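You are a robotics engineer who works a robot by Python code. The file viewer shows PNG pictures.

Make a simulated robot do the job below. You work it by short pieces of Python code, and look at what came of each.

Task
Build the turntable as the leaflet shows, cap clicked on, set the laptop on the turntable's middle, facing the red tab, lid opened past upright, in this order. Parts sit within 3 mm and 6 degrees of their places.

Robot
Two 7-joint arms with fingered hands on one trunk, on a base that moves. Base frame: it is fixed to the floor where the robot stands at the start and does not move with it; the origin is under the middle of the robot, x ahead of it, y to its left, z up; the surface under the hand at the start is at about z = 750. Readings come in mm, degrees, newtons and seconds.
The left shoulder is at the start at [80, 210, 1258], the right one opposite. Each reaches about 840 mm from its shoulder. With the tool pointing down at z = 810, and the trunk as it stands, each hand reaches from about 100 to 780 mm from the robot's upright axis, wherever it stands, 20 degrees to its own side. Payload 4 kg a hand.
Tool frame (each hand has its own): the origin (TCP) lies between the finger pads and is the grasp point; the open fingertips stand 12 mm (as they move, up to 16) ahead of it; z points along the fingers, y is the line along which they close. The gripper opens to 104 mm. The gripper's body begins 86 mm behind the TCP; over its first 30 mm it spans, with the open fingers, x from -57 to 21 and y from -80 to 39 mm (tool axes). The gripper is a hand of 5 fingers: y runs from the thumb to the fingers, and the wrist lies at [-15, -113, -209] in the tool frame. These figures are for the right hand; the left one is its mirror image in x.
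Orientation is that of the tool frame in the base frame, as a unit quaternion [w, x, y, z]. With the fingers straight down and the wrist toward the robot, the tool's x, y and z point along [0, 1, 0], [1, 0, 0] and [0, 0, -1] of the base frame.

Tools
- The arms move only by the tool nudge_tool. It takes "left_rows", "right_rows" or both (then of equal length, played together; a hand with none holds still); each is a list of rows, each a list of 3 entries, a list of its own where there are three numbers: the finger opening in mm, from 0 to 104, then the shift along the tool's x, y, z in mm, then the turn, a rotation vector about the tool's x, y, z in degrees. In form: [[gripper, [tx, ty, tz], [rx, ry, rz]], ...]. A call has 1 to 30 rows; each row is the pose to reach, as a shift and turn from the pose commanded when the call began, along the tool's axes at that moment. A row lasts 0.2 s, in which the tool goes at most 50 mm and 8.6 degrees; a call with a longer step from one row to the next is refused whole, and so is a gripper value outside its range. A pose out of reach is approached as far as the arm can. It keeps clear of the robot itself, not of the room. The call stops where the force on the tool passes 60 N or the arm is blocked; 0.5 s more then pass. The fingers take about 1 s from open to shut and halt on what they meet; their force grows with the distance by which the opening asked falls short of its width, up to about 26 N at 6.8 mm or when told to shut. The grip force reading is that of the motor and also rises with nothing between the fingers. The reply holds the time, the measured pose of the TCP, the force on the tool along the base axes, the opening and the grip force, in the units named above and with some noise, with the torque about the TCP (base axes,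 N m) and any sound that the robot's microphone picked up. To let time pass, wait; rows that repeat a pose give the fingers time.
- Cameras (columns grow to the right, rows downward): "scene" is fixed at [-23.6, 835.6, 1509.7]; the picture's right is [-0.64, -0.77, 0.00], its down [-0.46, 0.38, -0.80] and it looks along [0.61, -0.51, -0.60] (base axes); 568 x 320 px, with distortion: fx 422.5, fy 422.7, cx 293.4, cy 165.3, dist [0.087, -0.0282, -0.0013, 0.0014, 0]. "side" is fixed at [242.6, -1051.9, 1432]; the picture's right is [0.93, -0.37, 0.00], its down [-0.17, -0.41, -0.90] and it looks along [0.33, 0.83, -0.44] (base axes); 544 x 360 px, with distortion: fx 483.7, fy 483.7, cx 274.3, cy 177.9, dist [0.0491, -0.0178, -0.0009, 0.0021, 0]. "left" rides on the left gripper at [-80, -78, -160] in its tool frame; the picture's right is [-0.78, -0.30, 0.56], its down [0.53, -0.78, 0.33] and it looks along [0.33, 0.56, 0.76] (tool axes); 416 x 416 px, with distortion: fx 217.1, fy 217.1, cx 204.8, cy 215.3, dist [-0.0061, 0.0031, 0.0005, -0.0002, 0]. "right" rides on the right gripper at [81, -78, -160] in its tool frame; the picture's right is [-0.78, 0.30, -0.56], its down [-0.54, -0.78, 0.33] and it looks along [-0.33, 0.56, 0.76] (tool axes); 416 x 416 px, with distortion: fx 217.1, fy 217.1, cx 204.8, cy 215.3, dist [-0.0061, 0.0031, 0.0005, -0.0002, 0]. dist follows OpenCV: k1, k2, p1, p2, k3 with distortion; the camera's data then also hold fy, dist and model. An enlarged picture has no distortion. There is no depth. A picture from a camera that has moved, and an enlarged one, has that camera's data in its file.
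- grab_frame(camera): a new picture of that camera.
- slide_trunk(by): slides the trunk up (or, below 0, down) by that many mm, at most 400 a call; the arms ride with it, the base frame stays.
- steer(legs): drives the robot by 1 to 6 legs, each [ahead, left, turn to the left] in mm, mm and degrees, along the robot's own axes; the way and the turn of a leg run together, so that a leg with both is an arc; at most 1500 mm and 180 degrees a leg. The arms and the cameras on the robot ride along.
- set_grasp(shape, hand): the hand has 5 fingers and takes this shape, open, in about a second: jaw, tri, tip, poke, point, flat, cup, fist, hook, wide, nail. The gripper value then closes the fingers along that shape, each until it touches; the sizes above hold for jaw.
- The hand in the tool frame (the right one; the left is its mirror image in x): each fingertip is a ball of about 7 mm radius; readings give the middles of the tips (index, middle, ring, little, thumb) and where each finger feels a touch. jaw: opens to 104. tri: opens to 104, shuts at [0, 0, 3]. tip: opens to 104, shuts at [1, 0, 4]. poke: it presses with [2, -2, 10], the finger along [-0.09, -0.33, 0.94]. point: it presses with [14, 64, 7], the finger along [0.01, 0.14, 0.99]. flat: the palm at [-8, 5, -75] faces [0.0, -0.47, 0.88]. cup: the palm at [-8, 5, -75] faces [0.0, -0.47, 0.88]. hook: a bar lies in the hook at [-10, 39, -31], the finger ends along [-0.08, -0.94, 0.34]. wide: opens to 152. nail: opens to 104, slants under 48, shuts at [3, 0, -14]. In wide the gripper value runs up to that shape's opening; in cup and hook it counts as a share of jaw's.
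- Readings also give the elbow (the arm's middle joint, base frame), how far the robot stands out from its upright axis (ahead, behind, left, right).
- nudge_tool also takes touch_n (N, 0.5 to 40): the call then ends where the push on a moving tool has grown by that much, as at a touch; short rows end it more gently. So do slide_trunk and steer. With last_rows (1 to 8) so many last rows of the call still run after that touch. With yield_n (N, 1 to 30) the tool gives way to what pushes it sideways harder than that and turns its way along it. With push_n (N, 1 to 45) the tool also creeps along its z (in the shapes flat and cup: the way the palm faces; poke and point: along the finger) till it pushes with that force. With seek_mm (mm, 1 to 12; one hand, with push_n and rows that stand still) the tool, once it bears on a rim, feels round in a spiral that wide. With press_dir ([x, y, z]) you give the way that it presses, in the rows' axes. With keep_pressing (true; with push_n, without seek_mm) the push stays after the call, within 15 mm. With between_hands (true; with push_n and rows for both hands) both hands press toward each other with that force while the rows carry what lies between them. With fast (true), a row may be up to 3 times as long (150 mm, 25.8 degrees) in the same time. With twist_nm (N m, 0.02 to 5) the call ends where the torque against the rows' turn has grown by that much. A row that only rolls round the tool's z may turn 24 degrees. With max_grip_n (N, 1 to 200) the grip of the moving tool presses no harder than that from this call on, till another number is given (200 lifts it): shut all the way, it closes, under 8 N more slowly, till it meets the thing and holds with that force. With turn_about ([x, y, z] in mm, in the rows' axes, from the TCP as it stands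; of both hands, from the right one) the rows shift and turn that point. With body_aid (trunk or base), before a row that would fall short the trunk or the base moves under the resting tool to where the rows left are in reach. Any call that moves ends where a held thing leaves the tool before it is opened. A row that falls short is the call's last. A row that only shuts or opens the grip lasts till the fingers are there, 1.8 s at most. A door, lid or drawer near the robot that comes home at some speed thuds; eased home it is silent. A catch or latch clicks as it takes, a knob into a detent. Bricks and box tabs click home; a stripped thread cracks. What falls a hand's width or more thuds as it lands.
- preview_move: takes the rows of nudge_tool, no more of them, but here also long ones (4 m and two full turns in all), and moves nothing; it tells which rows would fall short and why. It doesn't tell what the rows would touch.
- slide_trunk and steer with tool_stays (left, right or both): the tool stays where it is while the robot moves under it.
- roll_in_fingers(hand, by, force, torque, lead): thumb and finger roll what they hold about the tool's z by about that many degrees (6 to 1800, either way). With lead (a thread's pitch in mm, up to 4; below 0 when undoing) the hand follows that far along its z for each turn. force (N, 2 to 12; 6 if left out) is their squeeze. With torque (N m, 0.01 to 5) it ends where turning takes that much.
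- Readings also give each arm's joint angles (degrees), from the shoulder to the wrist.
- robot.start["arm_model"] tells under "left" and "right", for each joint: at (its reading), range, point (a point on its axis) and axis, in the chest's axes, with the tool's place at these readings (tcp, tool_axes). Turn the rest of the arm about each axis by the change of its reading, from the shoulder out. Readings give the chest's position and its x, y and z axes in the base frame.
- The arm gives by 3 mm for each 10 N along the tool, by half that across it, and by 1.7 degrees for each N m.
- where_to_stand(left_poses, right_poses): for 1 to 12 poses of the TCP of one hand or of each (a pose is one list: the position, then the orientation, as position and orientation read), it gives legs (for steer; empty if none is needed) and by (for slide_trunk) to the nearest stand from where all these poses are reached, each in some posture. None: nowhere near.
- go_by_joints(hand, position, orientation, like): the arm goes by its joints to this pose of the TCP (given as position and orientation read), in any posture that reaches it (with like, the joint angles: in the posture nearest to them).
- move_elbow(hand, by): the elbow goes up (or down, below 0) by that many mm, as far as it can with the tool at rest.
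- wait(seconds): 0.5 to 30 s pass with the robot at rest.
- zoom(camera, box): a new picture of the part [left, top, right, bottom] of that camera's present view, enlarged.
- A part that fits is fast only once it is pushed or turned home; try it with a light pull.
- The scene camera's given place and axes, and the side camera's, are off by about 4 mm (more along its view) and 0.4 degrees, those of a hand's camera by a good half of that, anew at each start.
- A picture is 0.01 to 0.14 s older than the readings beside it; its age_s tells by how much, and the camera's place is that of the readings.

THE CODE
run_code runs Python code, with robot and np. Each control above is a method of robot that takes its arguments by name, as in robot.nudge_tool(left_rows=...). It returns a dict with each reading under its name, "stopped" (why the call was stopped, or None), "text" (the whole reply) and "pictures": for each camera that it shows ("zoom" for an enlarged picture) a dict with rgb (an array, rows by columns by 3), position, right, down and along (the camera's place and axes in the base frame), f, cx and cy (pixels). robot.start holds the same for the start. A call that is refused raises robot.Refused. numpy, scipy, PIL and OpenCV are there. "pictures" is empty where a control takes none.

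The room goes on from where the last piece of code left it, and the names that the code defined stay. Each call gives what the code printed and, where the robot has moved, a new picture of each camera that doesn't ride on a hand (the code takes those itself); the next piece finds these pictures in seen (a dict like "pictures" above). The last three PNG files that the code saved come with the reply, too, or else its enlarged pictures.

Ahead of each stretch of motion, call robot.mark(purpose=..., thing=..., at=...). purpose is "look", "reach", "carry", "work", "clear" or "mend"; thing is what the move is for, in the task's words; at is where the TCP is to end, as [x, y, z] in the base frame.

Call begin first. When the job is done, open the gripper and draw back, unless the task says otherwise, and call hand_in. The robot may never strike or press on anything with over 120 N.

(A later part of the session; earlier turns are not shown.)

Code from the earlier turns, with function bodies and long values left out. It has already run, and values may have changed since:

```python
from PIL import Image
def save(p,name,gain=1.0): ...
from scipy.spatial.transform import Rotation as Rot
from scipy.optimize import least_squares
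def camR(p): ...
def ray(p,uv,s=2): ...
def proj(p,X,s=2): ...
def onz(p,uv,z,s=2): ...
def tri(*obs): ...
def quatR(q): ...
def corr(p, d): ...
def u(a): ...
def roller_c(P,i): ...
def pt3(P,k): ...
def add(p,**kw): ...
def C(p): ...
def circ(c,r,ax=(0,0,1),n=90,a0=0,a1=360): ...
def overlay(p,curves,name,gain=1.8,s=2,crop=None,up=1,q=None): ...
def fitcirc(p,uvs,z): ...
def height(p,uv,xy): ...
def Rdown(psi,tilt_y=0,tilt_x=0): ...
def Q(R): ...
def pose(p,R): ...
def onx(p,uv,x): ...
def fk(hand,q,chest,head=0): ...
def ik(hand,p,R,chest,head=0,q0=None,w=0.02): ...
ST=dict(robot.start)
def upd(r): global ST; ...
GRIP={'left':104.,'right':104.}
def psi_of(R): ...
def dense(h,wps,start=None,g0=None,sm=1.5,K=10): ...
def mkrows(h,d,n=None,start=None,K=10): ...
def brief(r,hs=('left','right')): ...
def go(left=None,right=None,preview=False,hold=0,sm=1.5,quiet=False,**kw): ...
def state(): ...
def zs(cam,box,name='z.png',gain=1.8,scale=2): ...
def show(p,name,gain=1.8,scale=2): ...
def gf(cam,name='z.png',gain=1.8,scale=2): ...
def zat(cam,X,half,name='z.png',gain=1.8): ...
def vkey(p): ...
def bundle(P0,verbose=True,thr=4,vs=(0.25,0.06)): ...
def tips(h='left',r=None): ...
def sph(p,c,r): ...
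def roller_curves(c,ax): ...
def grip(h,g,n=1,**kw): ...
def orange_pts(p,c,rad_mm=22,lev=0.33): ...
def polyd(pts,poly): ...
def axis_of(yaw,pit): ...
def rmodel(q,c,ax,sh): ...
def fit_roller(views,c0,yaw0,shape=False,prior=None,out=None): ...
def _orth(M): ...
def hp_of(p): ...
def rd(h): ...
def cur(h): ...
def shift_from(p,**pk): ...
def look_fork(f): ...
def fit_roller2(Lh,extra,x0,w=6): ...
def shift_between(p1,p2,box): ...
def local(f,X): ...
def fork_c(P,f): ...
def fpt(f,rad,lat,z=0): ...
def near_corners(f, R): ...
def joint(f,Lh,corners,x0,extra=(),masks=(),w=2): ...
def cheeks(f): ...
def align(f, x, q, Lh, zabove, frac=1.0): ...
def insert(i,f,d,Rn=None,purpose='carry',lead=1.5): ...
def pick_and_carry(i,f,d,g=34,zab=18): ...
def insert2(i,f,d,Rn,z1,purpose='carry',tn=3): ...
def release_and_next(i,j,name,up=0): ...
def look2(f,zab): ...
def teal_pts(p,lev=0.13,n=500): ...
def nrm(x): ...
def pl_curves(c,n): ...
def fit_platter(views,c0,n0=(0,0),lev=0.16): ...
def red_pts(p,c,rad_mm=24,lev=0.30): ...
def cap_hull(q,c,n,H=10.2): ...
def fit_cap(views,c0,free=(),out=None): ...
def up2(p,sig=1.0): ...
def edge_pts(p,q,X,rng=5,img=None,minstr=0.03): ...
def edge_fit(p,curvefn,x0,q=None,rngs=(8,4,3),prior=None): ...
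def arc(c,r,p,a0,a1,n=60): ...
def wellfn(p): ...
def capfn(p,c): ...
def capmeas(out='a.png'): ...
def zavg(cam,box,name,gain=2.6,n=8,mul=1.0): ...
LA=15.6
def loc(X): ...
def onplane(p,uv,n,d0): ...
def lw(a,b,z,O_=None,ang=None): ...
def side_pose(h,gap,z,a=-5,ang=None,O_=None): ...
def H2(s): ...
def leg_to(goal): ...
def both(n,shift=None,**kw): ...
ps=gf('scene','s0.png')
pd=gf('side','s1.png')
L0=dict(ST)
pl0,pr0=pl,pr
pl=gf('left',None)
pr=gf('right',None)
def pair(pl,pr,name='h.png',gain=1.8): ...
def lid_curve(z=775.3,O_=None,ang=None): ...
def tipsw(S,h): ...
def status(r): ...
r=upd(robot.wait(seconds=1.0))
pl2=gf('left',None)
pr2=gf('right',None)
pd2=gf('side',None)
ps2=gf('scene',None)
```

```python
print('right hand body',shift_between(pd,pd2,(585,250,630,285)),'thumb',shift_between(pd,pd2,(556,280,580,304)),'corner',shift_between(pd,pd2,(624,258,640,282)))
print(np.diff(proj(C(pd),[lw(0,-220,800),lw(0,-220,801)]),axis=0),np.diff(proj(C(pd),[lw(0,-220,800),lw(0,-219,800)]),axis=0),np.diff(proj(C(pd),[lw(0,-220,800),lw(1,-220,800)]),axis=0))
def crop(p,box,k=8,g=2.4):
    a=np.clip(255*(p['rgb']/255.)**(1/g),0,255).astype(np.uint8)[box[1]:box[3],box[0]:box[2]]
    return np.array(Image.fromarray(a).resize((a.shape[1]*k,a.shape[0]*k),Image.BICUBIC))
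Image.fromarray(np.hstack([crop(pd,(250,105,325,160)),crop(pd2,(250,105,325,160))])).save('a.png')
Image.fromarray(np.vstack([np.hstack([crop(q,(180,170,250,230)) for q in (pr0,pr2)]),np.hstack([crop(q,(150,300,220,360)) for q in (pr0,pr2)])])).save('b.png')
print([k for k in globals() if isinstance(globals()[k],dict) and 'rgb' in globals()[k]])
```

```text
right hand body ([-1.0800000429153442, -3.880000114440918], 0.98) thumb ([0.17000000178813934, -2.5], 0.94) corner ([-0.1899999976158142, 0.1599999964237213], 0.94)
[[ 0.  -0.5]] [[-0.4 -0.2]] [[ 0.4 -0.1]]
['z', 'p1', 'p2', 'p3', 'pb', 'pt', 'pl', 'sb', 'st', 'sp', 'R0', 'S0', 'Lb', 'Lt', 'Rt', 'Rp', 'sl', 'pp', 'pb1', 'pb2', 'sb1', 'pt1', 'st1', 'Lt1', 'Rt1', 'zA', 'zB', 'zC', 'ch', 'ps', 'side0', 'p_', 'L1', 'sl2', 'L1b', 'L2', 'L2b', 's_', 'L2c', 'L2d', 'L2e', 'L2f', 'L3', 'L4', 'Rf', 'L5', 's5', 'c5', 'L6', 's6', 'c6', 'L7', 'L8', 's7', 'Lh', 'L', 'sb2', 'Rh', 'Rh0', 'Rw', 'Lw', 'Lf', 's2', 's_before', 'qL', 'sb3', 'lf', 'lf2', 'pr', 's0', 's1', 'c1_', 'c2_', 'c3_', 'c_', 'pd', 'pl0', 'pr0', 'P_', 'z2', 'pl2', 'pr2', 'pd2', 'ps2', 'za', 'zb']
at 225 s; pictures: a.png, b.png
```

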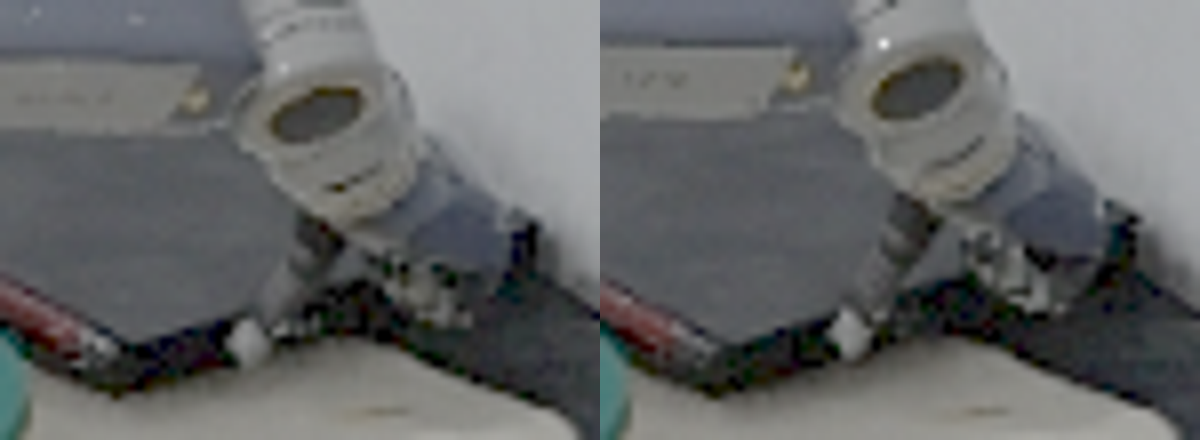

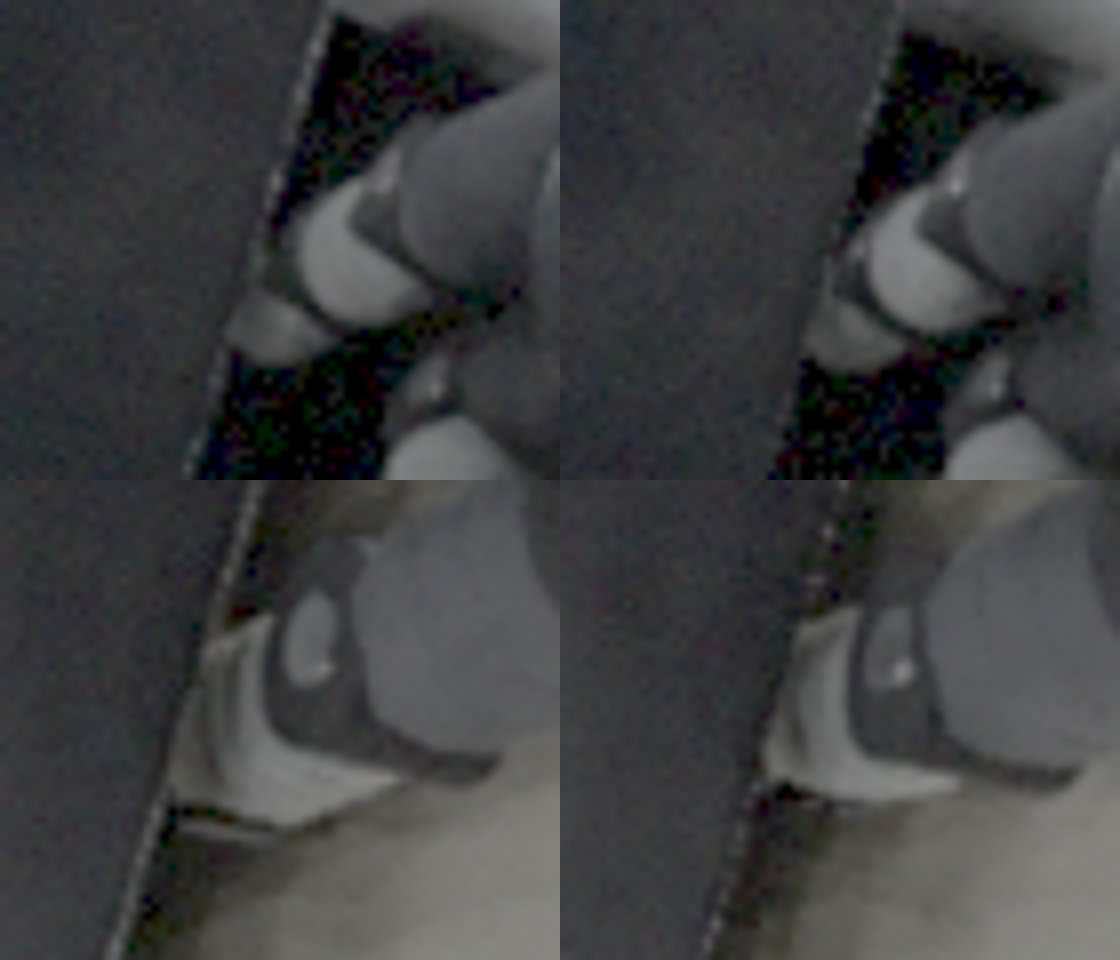

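```python
from scipy.ndimage import map_coordinates, gaussian_filter
def relmot(p0,p1,XS):
    g=lambda p: gaussian_filter((p['rgb'].astype(float)/255.)**(1/1.8),(0.7,0.7,0))
    I0,I1=g(p0),g(p1); q=C(p0)
    def samp(I,X):
        uv=proj(q,X,1); return np.stack([map_coordinates(I[...,c],[uv[:,1],uv[:,0]],order=3,mode='nearest') for c in range(3)],1)
    X=np.concatenate(XS); uv=proj(q,X,1); ok=(uv>4).all(1)&(uv<411).all(1); X=X[ok]; ref=samp(I0,X)
    c=p0['tool'][0]
    def mv(x,Y): return c+(Y-c)@Rot.from_rotvec(np.radians(x[3:6])).as_matrix().T+x[:3]
    s=least_squares(lambda x:(samp(I1,mv(x,X))*x[6]-ref).ravel(),[0,0,0,0,0,0,1.],loss='soft_l1',f_scale=0.02,diff_step=None,x_scale=[1,1,1,.3,.3,.3,.05])
    return s.x,mv
def patch(a0,a1,b0,b1,z,st=1.2): return np.array([lw(a,b,z) for a in np.arange(a0,a1,st) for b in np.arange(b0,b1,st)])
for h,p0,p1,XS,bb in (('left',pl0,pl2,[patch(50,115,90,180,775.3),patch(118,126,-20,190,775.3),patch(-126,-112,60,150,776),patch(-115,-80,189,196,775.3),patch(80,120,189,196,775.3)],193),
                   ('right',pr0,pr2,[patch(85,118,-180,-110,775.3),patch(118,126,-190,20,775.3),patch(-126,-112,-150,-60,776),patch(-115,-80,-194,-187,775.3),patch(-40,30,-194,-187,775.3),patch(80,120,-194,-187,775.3)],-191)):
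    x,mv=relmot(p0,p1,XS); print(h,np.round(x,2).tolist())
    for a in(53,-62):
        X=lw(a,bb,762); d=mv(x,X[None])[0]-X; print('   a',a,'laptop moved rel. to hand',np.round([d@u(LA),d@u(LA+90),d[2]],1))
print(robot.start['arm_model']['right'])
```

```text
left [-1.54, 0.26, -2.99, 0.64, -1.55, 0.32, 1.04]
   a 53 laptop moved rel. to hand [-1.3  1.  -1.5]
   a -62 laptop moved rel. to hand [-1.3  0.3 -4.8]
right [1.36, -1.66, -3.65, 0.62, -1.3, 0.21, 0.98]
   a 53 laptop moved rel. to hand [ 0.9 -1.8 -2.3]
   a -62 laptop moved rel. to hand [ 0.9 -2.2 -5.1]
{'at': [-5.47, 34.0, -2.92, 93.6, -3.46, -90.83, 7.23], 'range': [[-107.0, 107.0], [-66.0, 124.0], [-147.0, 147.0], [2.0, 147.0], [-164.0, 164.0], [-115.0, 115.0], [-172.0, 172.0]], 'point': [[76.9, -210.4, 70.2], [77.0, -210.3, 0.2], [127.3, -205.5, -74.3], [228.2, -196.9, -259.3], [291.1, -186.0, -184.8], [450.4, -160.3, -60.1], [492.8, -160.3, -115.8]], 'axis': [[0.0024, 0.0003, -1.0], [0.0954, -0.9954, 0.0], [0.5586, 0.0536, -0.8277], [0.1373, -0.9901, 0.0286], [0.7813, 0.126, 0.6114], [0.1003, -0.992, 0.0762], [0.6048, 0.0, -0.7964]], 'slides': [False, False, False, False, False, False, False], 'tcp': [564.7, -145.3, -268.9], 'tool_axes': [[-0.0001, 1.0, -0.0001], [1.0, 0.0001, 0.0037], [0.0037, -0.0001, -1.0]]}
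at 225 s; pictures: none, as the robot has not moved
```

```python
JT=np.array([[6,59,3],[-11,59,4],[-28,60,0],[-43,57,-19],[0,-60,2]],float)
def jt(h): return JT*([-1,1,1] if h=='left' else [1,1,1])
def pad_pose(h,gap,z,a=-5,phi=12,tau=20,yaw=3,ang=None,O_=None):
    s=1 if h=='left' else -1; ang_=LA if ang is None else ang
    R=Rdown(ang_+s*(90+yaw),-s*phi,tau); b=1+s*(192+7+gap)
    return lw(a,b,z,O_,ang)-R@jt(h)[1],R
chest=np.array(ST['chest position']); hd=ST['robot x, y, heading'][2]
for phi in(10,18,25):
  for tau in(20,30):
    for h in('left','right'):
        p,R=pad_pose(h,0,758,phi=phi,tau=tau)
        out=[]
        for dz in(0,70):
            q,e,el=ik(h,p+[0,0,dz],R,chest,hd,q0=ST[h+'_joint angles']); out.append((np.round(q).astype(int).tolist(),round(e,1),np.round(el).tolist()))
        print(phi,tau,h,out)
    print('    tips',[loc(p+R@t).tolist() for t in jt(h)],'wrist',loc(p+R@[-15,-113,-209]),'cam',loc(p+R@[81,-78,-160]))
```

```text
10 20 left [([0, 43, -28, 44, -1, -82, 117], np.float64(0.0), [486.0, 737.0, 1026.0]), ([1, 44, -25, 55, -2, -94, 113], np.float64(0.0), [491.0, 739.0, 1030.0])]
10 20 right [([-4, 43, -21, 43, -5, -82, 115], np.float64(0.0), [597.0, 329.0, 1025.0]), ([-4, 44, -18, 54, -7, -94, 111], np.float64(0.0), [601.0, 332.0, 1029.0])]
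    tips [[11.5, -199.2, 761.9], [-5.0, -198.0, 758.0], [-22.4, -199.4, 758.4], [-40.7, -202.1, 774.4], [4.3, -87.2, 801.8]] wrist [ -49.2 -106.8 1012.4] cam [  54.4 -128.4  971.9]
10 30 left [([5, 40, -23, 51, 5, -81, 108], np.float64(0.0), [468.0, 746.0, 1015.0]), ([5, 42, -21, 60, 5, -93, 107], np.float64(0.0), [477.0, 749.0, 1022.0])]
10 30 right [([0, 39, -15, 50, 0, -80, 106], np.float64(0.0), [586.0, 314.0, 1014.0]), ([-1, 42, -13, 60, 0, -93, 104], np.float64(0.0), [594.0, 318.0, 1020.0])]
    tips [[11.5, -199.4, 761.8], [-5.0, -198.0, 758.0], [-22.4, -200.0, 758.0], [-40.6, -205.9, 773.0], [0.5, -96.1, 820.2]] wrist [ -53.6 -152.9 1023.7] cam [  50.9 -164.2  981.3]
18 20 left [([0, 35, -26, 54, -9, -78, 119], np.float64(0.0), [453.0, 728.0, 1001.0]), ([1, 37, -24, 65, -9, -90, 115], np.float64(0.0), [461.0, 731.0, 1006.0])]
18 20 right [([-5, 35, -18, 53, -13, -78, 118], np.float64(0.0), [564.0, 320.0, 1000.0]), ([-5, 37, -16, 64, -13, -89, 113], np.float64(0.0), [571.0, 323.0, 1005.0])]
    tips [[10.8, -199.2, 764.1], [-5.0, -198.0, 758.0], [-22.3, -199.4, 756.0], [-42.6, -202.0, 769.3], [-1.9, -86.9, 801.9]] wrist [ -84.1 -105.  1003.1] cam [  24.2 -126.8  977.6]
18 30 left [([5, 32, -21, 61, -1, -75, 109], np.float64(0.0), [434.0, 733.0, 992.0]), ([5, 34, -20, 70, -1, -88, 107], np.float64(0.0), [446.0, 737.0, 999.0])]
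18 30 right [([-1, 31, -13, 60, -5, -75, 107], np.float64(0.0), [551.0, 307.0, 991.0]), ([-1, 34, -12, 69, -5, -87, 105], np.float64(0.0), [562.0, 311.0, 998.0])]
    tips [[10.9, -199.3, 764.1], [-5.0, -198.0, 758.0], [-22.2, -200.0, 755.6], [-42.4, -205.8, 768.0], [-8.1, -95.6, 819.6]] wrist [ -90. -151. 1014.] cam [  19.3 -162.6  986.7]
25 20 left [([1, 29, -25, 61, -15, -73, 123], np.float64(0.0), [426.0, 721.0, 986.0]), ([1, 31, -23, 71, -14, -85, 118], np.float64(0.0), [435.0, 723.0, 990.0])]
25 20 right [([-5, 29, -17, 60, -18, -73, 121], np.float64(0.0), [537.0, 311.0, 985.0]), ([-5, 31, -16, 70, -17, -84, 116], np.float64(0.0), [545.0, 315.0, 989.0])]
    tips [[10.0, -199.1, 766.0], [-5.0, -198.0, 758.0], [-21.9, -199.4, 753.9], [-43.7, -202.0, 764.7], [-7.2, -86.6, 801.2]] wrist [-113.3 -103.4  991. ] cam [  -2.7 -125.4  979. ]
25 30 left [([5, 25, -20, 67, -6, -69, 111], np.float64(0.0), [405.0, 723.0, 978.0]), ([5, 28, -20, 77, -5, -82, 108], np.float64(0.0), [418.0, 727.0, 983.0])]
25 30 right [([-1, 25, -12, 66, -9, -69, 109], np.float64(0.0), [522.0, 299.0, 977.0]), ([-1, 28, -12, 76, -8, -81, 107], np.float64(0.0), [534.0, 303.0, 983.0])]
    tips [[10.0, -199.3, 766.0], [-5.0, -198.0, 758.0], [-21.8, -200.0, 753.5], [-43.3, -205.8, 763.4], [-15.5, -95.3, 818.1]] wrist [-120.5 -149.4 1001.4] cam [  -8.7 -161.1  987.7]
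at 225 s; pictures: none, as the robot has not moved
```

```python
PH,TA,YW=12,19,4
W={}
for h,s in(('left',1),('right',-1)):
    p,R=cur(h); o=u(LA+90)*s
    ph,Rh_=pad_pose(h,16,795,phi=PH,tau=TA,yaw=YW)
    W[h]=[dict(p=p+[0,0,-4]+o*2,n=1.5),dict(p=p+[0,0,-3]+o*24,v=12),dict(p=p+[0,0,40]+o*24,v=30),dict(p=ph,R=Rh_,w=8.2)]
    d=dense(h,W[h]); 
    T=np.array([ST[h+'_fingertips'][0],ST[h+'_fingertips'][4]])
    print(h,[[loc(pp+RR@t).round().tolist() for t in T] for pp,RR in zip(d[0][::15],d[1][::15])])
r=go(left=W['left'],right=W['right'],preview=True)
```

```text
left [[[53.0, 197.0, 768.0], [-61.0, 199.0, 768.0]], [[53.0, 198.0, 766.0], [-61.0, 200.0, 766.0]], [[53.0, 208.0, 764.0], [-61.0, 210.0, 764.0]], [[53.0, 221.0, 777.0], [-61.0, 222.0, 777.0]], [[53.0, 222.0, 806.0], [-61.0, 217.0, 808.0]], [[52.0, 225.0, 805.0], [-58.0, 198.0, 814.0]], [[48.0, 227.0, 803.0], [-54.0, 178.0, 819.0]], [[42.0, 228.0, 802.0], [-47.0, 160.0, 824.0]], [[34.0, 227.0, 800.0], [-37.0, 143.0, 828.0]], [[25.0, 224.0, 800.0], [-26.0, 128.0, 832.0]], [[15.0, 220.0, 800.0], [-14.0, 115.0, 836.0]], [[6.0, 214.0, 800.0], [-3.0, 107.0, 838.0]]]
right [[[52.0, -198.0, 766.0], [-62.0, -199.0, 767.0]], [[52.0, -199.0, 764.0], [-62.0, -200.0, 765.0]], [[52.0, -209.0, 763.0], [-62.0, -210.0, 763.0]], [[52.0, -221.0, 776.0], [-62.0, -223.0, 776.0]], [[52.0, -222.0, 805.0], [-61.0, -217.0, 807.0]], [[51.0, -225.0, 804.0], [-59.0, -198.0, 813.0]], [[47.0, -227.0, 802.0], [-55.0, -178.0, 818.0]], [[41.0, -227.0, 801.0], [-48.0, -159.0, 823.0]], [[33.0, -226.0, 800.0], [-38.0, -142.0, 827.0]], [[24.0, -223.0, 799.0], [-27.0, -126.0, 831.0]], [[13.0, -218.0, 799.0], [-15.0, -113.0, 835.0]], [[5.0, -212.0, 799.0], [-4.0, -105.0, 837.0]]]
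17 rows
every row is in reach
left fingertips at the last pose, as now bent (base frame): [[811.0, 808.0, 804.0], [801.0, 765.0, 868.0], [784.0, 760.0, 874.0], [772.0, 757.0, 878.0], [828.0, 702.0, 844.0]]
right fingertips at the last pose, as now bent (base frame): [[916.0, 430.0, 803.0], [885.0, 462.0, 867.0], [868.0, 458.0, 871.0], [857.0, 453.0, 876.0], [876.0, 528.0, 842.0]]
at 232 s; pictures: scene, side
```

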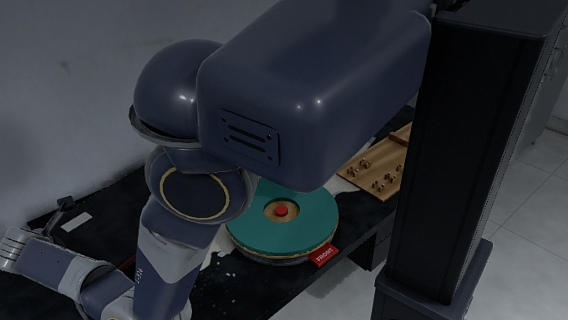

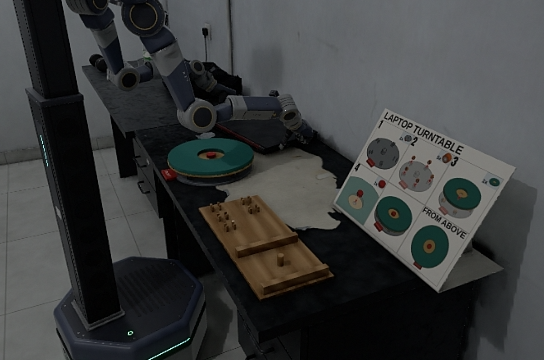

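```python
W={}
for h,s in(('left',1),('right',-1)):
    p,R=cur(h); o=u(LA+90)*s
    ph,Rh_=pad_pose(h,24,793,phi=PH,tau=TA,yaw=YW)
    W[h]=[dict(p=p+[0,0,-5]+o*2,n=1.5),dict(p=p+[0,0,-5]+o*32,v=14),dict(p=p+[0,0,38]+o*32,v=30),dict(p=ph,R=Rh_,w=8.2)]
robot.mark(purpose='mend',thing='laptop: new hold with the finger pads',at=[float(t) for t in pad_pose('right',0,758,phi=PH,tau=TA,yaw=YW)[0]])
r=go(left=W['left'],right=W['right'])
for h in('left','right'):
    p,R=cur(h); print(h,[loc(p+R@t).tolist() for t in jt(h)])
if r['stopped'] is None:
    r=upd(robot.set_grasp(shape='jaw',hand='left')); r=upd(robot.set_grasp(shape='jaw',hand='right')); brief(r); print(r['left_fingertips'],r['right_fingertips'])
pl=gf('left',None); pr=gf('right',None); pair(pl,pr)
z2=zavg('side',[262,115,322,155],'z2.png',2.6,n=4)
```

```text
t 241.7 stopped: None
  left [822.4, 766.1, 823.7] psi 103.1 z [0.295, -0.267, -0.918] F [0.8, 0.3, 0.8] T [0.02, -0.02, 0.01] w 91.8 gf 0.0
  right [904.0, 471.5, 823.1] psi -71.7 z [0.116, 0.384, -0.916] F [0.2, -0.6, 0.3] T [-0.01, 0.01, 0.0] w 96.5 gf 0.1
  | left joints allow a turn about the tool's z of: [190.0, -50.0]
  | right joints allow a turn about the tool's z of: [50.0, -190.0]
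left [[9.2, 210.5, 801.1], [-7.2, 209.6, 796.6], [-24.6, 211.3, 796.3], [-43.3, 214.3, 811.6], [-1.4, 98.6, 840.5]]
right [[11.6, -206.9, 801.3], [-4.8, -206.0, 796.7], [-22.2, -207.8, 796.3], [-41.0, -210.9, 811.5], [0.2, -95.0, 840.8]]
t 245.4 stopped: None
  left [822.4, 766.2, 823.3] psi 103.0 z [0.295, -0.267, -0.918] F [0.4, 0.7, 0.4] T [0.01, -0.04, 0.01] w 96.6 gf 0.2
  right [904.3, 471.6, 822.9] psi -71.6 z [0.116, 0.382, -0.917] F [-0.8, 0.0, 0.3] T [-0.01, 0.0, -0.03] w 92.0 gf 0.0
[[-6.7, 59.7, 3.5], [11.0, 57.4, 4.3], [27.1, 59.8, 1.4], [42.5, 56.9, -19.0], [0.1, -59.4, 2.5]] [[6.2, 57.7, 1.7], [-10.9, 56.0, 4.4], [-28.4, 54.7, 2.2], [-44.8, 46.5, -14.4], [0.1, -59.5, 0.7]]
at 251 s; pictures: scene, side, h.png, z2.png
```

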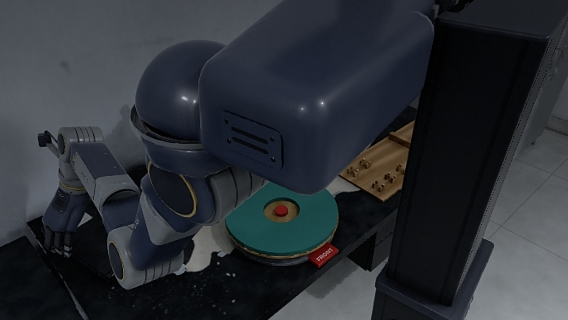

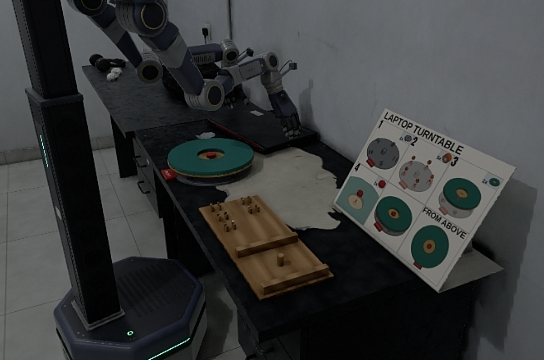

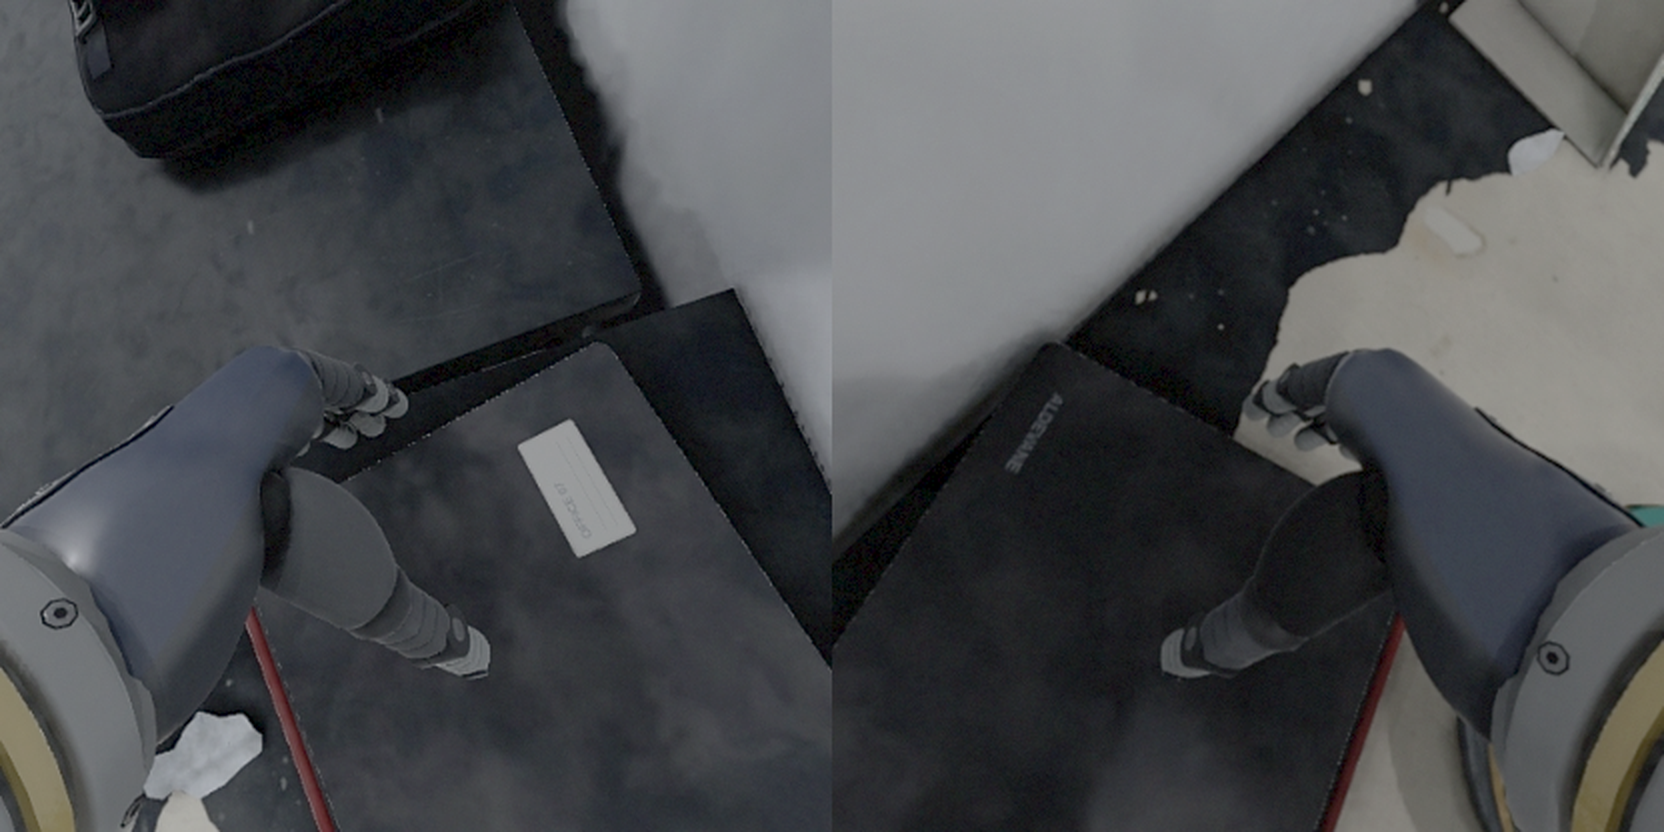

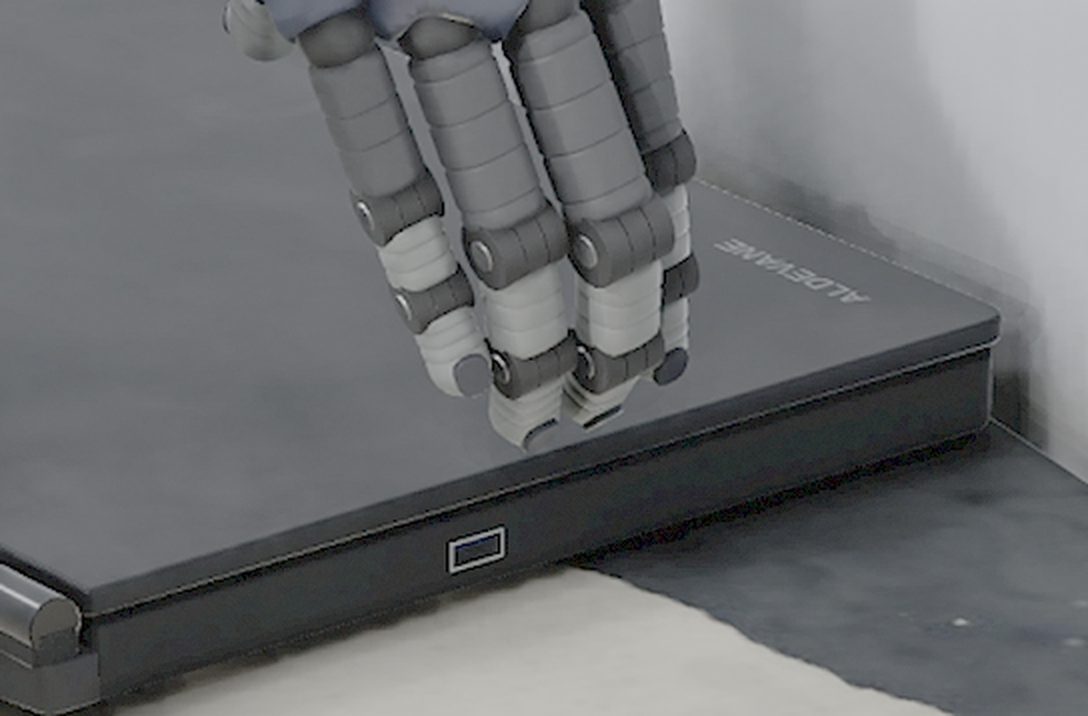

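```python
def lid_edges(x,z=775.3):
    O_=np.array([x[0],x[1],0.]); L=lambda a,b: lw(a,b,z,O_,x[2])
    return [np.array([L(123.5,b) for b in np.linspace(-180,182,60)]),np.array([L(a,193) for a in np.linspace(-110,112,50)]),np.array([L(a,-191) for a in np.linspace(-110,112,50)])]
overlay(pl,[lid_curve()]+lid_edges([862,617,15.6]),'a.png',2.2); overlay(pr,[lid_curve()]+lid_edges([862,617,15.6]),'b.png',2.2)
overlay(z2,[lid_curve(),np.array([lw(-127.5,-191,770)])]+[np.array([cur('right')[0]+cur('right')[1]@t]) for t in JT],'c.png',2.6)
```

```text
at 258 s; pictures: a.png, b.png, c.png
```

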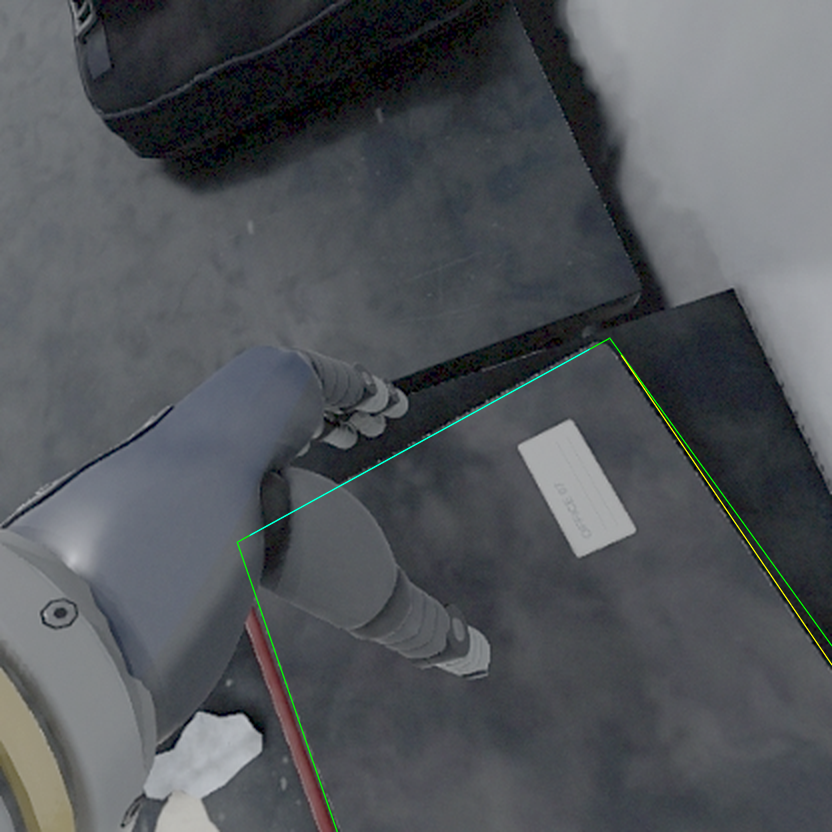

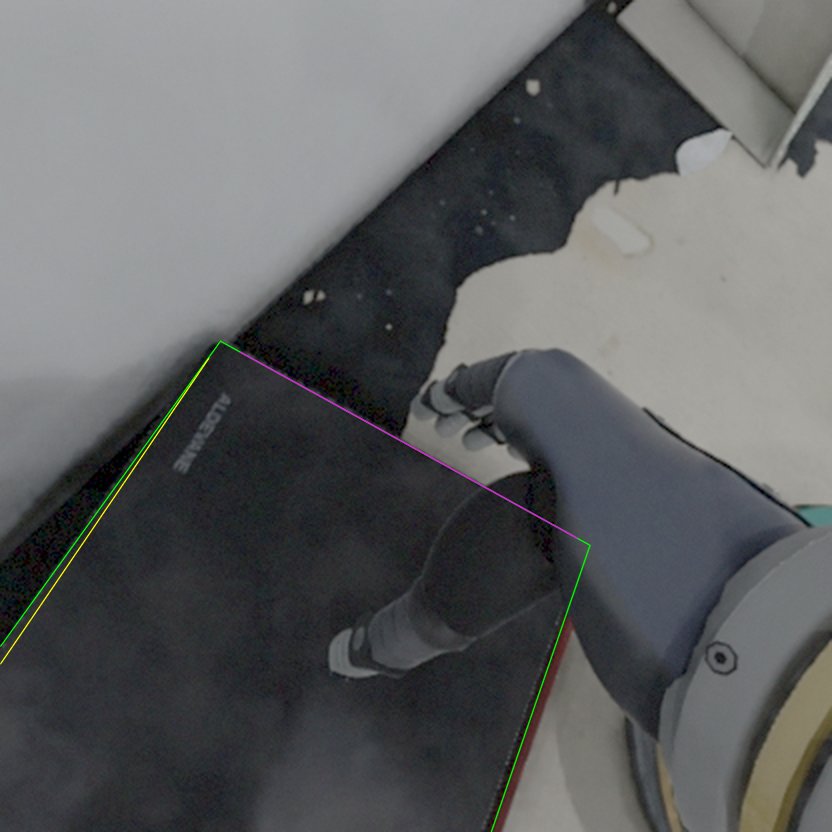

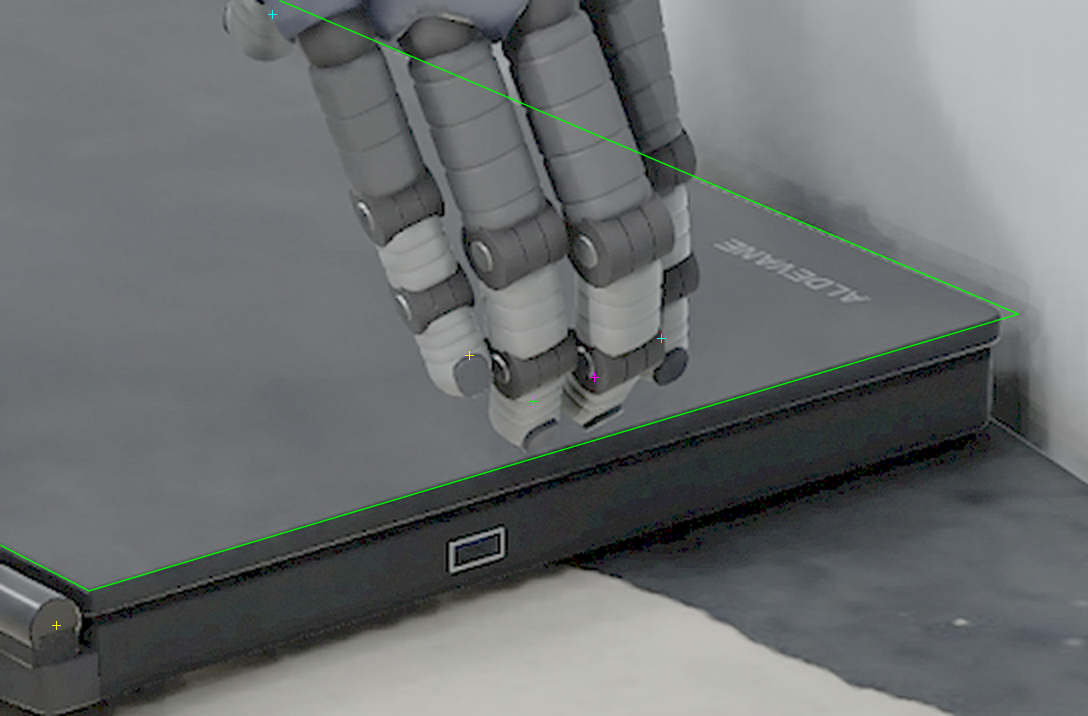

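```python
W={}
for h,s in(('left',1),('right',-1)):
    p1,R1=pad_pose(h,6,772,a=-5.5,phi=PH,tau=TA,yaw=YW); p2,_=pad_pose(h,3,761,a=-5.5,phi=PH,tau=TA,yaw=YW)
    W[h]=[dict(p=p1,R=R1,v=14),dict(p=p2,R=R1,v=7)]
robot.mark(purpose='reach',thing='laptop',at=[float(t) for t in p2])
r=go(left=W['left'],right=W['right'],touch_n=6)
def tips5(S,h):
    p=np.array(S[h+'_position'],float); R=quatR(S[h+'_orientation']); return [loc(p+R@np.array(t)).tolist() for t in S[h+'_fingertips']]
def status(r):
    for h in('left','right'):
        F=np.array(r.get(h+'_mean force',r[h+'_wrist_force'])); T=np.array(r[h+'_wrist_torque']); R=quatR(r[h+'_orientation'])
        print(h,'pos',loc(np.array(r[h+'_position'],float)),'psi %.1f'%psi_of(R),'z',np.round(R[:,2],3).tolist(),'F',np.round([F@u(LA),F@u(LA+90),F[2]],1),'T',np.round([T@u(LA),T@u(LA+90),T[2]],2).tolist())
        print('   tips',r[h+'_fingertips']); print('   world',tips5(r,h)); print('   touch',r.get(h+'_touch'))
status(r)
z2=zavg('side',[268,130,313,160],'z2.png',2.6,n=4)
```

```text
t 263.4 stopped: None
  left [826.1, 761.2, 786.9] psi 104.8 z [0.29, -0.243, -0.926] F [0.0, 0.6, -1.0] T [-0.02, 0.0, -0.01] w 96.6 gf 0.3
  right [904.3, 476.2, 786.0] psi -74.0 z [0.12, 0.359, -0.926] F [0.5, 0.2, 0.2] T [0.03, 0.01, -0.02] w 93.6 gf 0.0
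  | left joints allow a turn about the tool's z of: [180.0, -40.0]
  | right joints allow a turn about the tool's z of: [40.0, -180.0]
left pos [  4.2 148.5 786.9] psi 104.8 z [0.29, -0.243, -0.926] F [ 0.2  0.6 -1. ] T [-0.02, 0.01, -0.01]
   tips [[-6.7, 59.7, 3.5], [11.0, 57.4, 4.3], [27.1, 59.8, 1.4], [42.5, 56.9, -19.0], [0.1, -59.4, 2.5]]
   world [[12.3, 204.5, 766.2], [-4.9, 201.0, 762.5], [-21.2, 203.3, 761.1], [-40.6, 206.1, 777.7], [3.9, 91.4, 803.4]]
   touch None
right pos [   2.9 -147.   786. ] psi -74.0 z [0.12, 0.359, -0.926] F [0.5 0.1 0.2] T [0.03, 0.0, -0.02]
   tips [[6.2, 57.7, 1.7], [-10.5, 59.0, 4.6], [-28.2, 58.7, 0.8], [-42.7, 56.3, -18.7], [0.1, -59.5, 0.7]]
   world [[9.6, -201.5, 767.3], [-6.0, -200.8, 760.8], [-24.2, -200.6, 760.8], [-42.5, -203.5, 776.7], [2.8, -90.4, 804.4]]
   touch None
at 266 s; pictures: scene, side, z2.png
```

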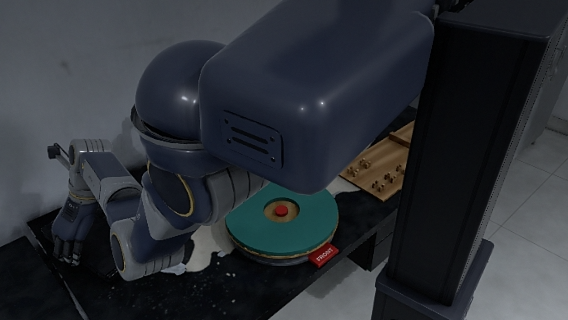

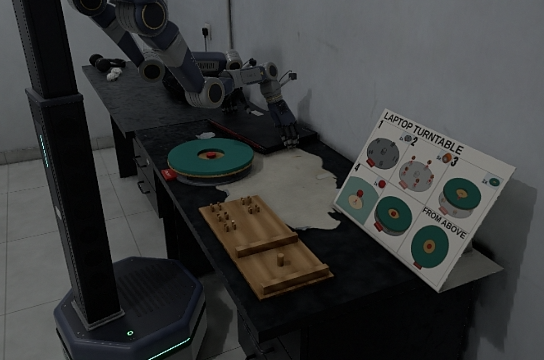

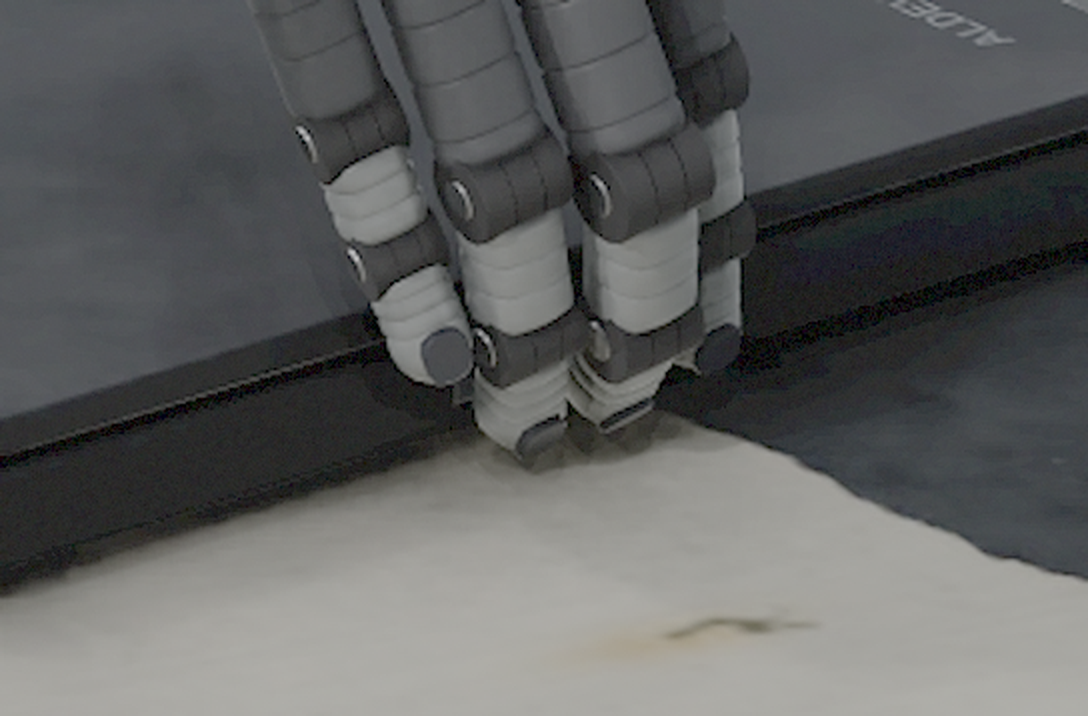

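```python
def both(n,shift=None,**kw):
    rows={}
    for h in('left','right'):
        R=rd(h)[1]; rows[h+'_rows']=[[GRIP[h],[float(t) for t in (R.T@(np.array(shift[i],float) if shift is not None else np.zeros(3)))],[0,0,0]] for i in range(n)]
    r=upd(robot.nudge_tool(**rows,**kw)); print('t',r['time'],'stopped',r['stopped']); status(r)
    for l in r['text'].split('\n'):
        if not l.startswith(('left','right','time','trunk','robot x','stands','chest')): print('  |',l)
    return r
r=both(8,push_n=22,between_hands=True)
z2=zavg('side',[268,130,313,160],'z2.png',2.6,n=4)
pl0=gf('left',None); pr0=gf('right',None); pair(pl0,pr0); pd=gf('side',None); ps=gf('scene',None)
```

```text
t 270.3 stopped None
left pos [  4.2 139.4 786. ] psi 104.8 z [0.285, -0.22, -0.933] F [ 1.6 15.3 -1.3] T [0.45, -0.03, -0.46]
   tips [[-5.9, 60.3, 2.0], [11.6, 62.0, 2.9], [27.0, 62.5, 0.4], [42.5, 56.9, -19.0], [0.1, -59.4, 2.5]]
   world [[11.2, 196.8, 767.7], [-5.7, 197.2, 762.7], [-21.2, 197.7, 761.7], [-40.6, 197.1, 778.2], [3.9, 81.9, 801.0]]
   touch [[-5.8, 56.2, 0.2], [10.8, 58.0, 5.7], [28.4, 58.2, 2.1], [44.2, 53.1, -16.8], None]
right pos [   1.1 -138.1  784.6] psi -74.2 z [0.13, 0.335, -0.933] F [ -0.3 -16.3  -0.7] T [-0.4, 0.02, 0.28]
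   tips [[6.5, 60.1, 1.8], [-11.1, 62.2, 3.1], [-27.5, 60.8, -0.4], [-42.7, 57.6, -19.4], [0.1, -59.5, 0.7]]
   world [[8.0, -195.4, 766.6], [-8.9, -196.0, 761.1], [-25.7, -194.7, 761.4], [-44.6, -196.1, 777.0], [1.2, -81.0, 801.4]]
   touch [[5.5, 55.3, -0.9], [-11.4, 58.6, 5.7], [-27.9, 58.2, -0.2], [-44.6, 53.6, -19.3], None]
at 278 s; pictures: scene, side, z2.png, h.png
```

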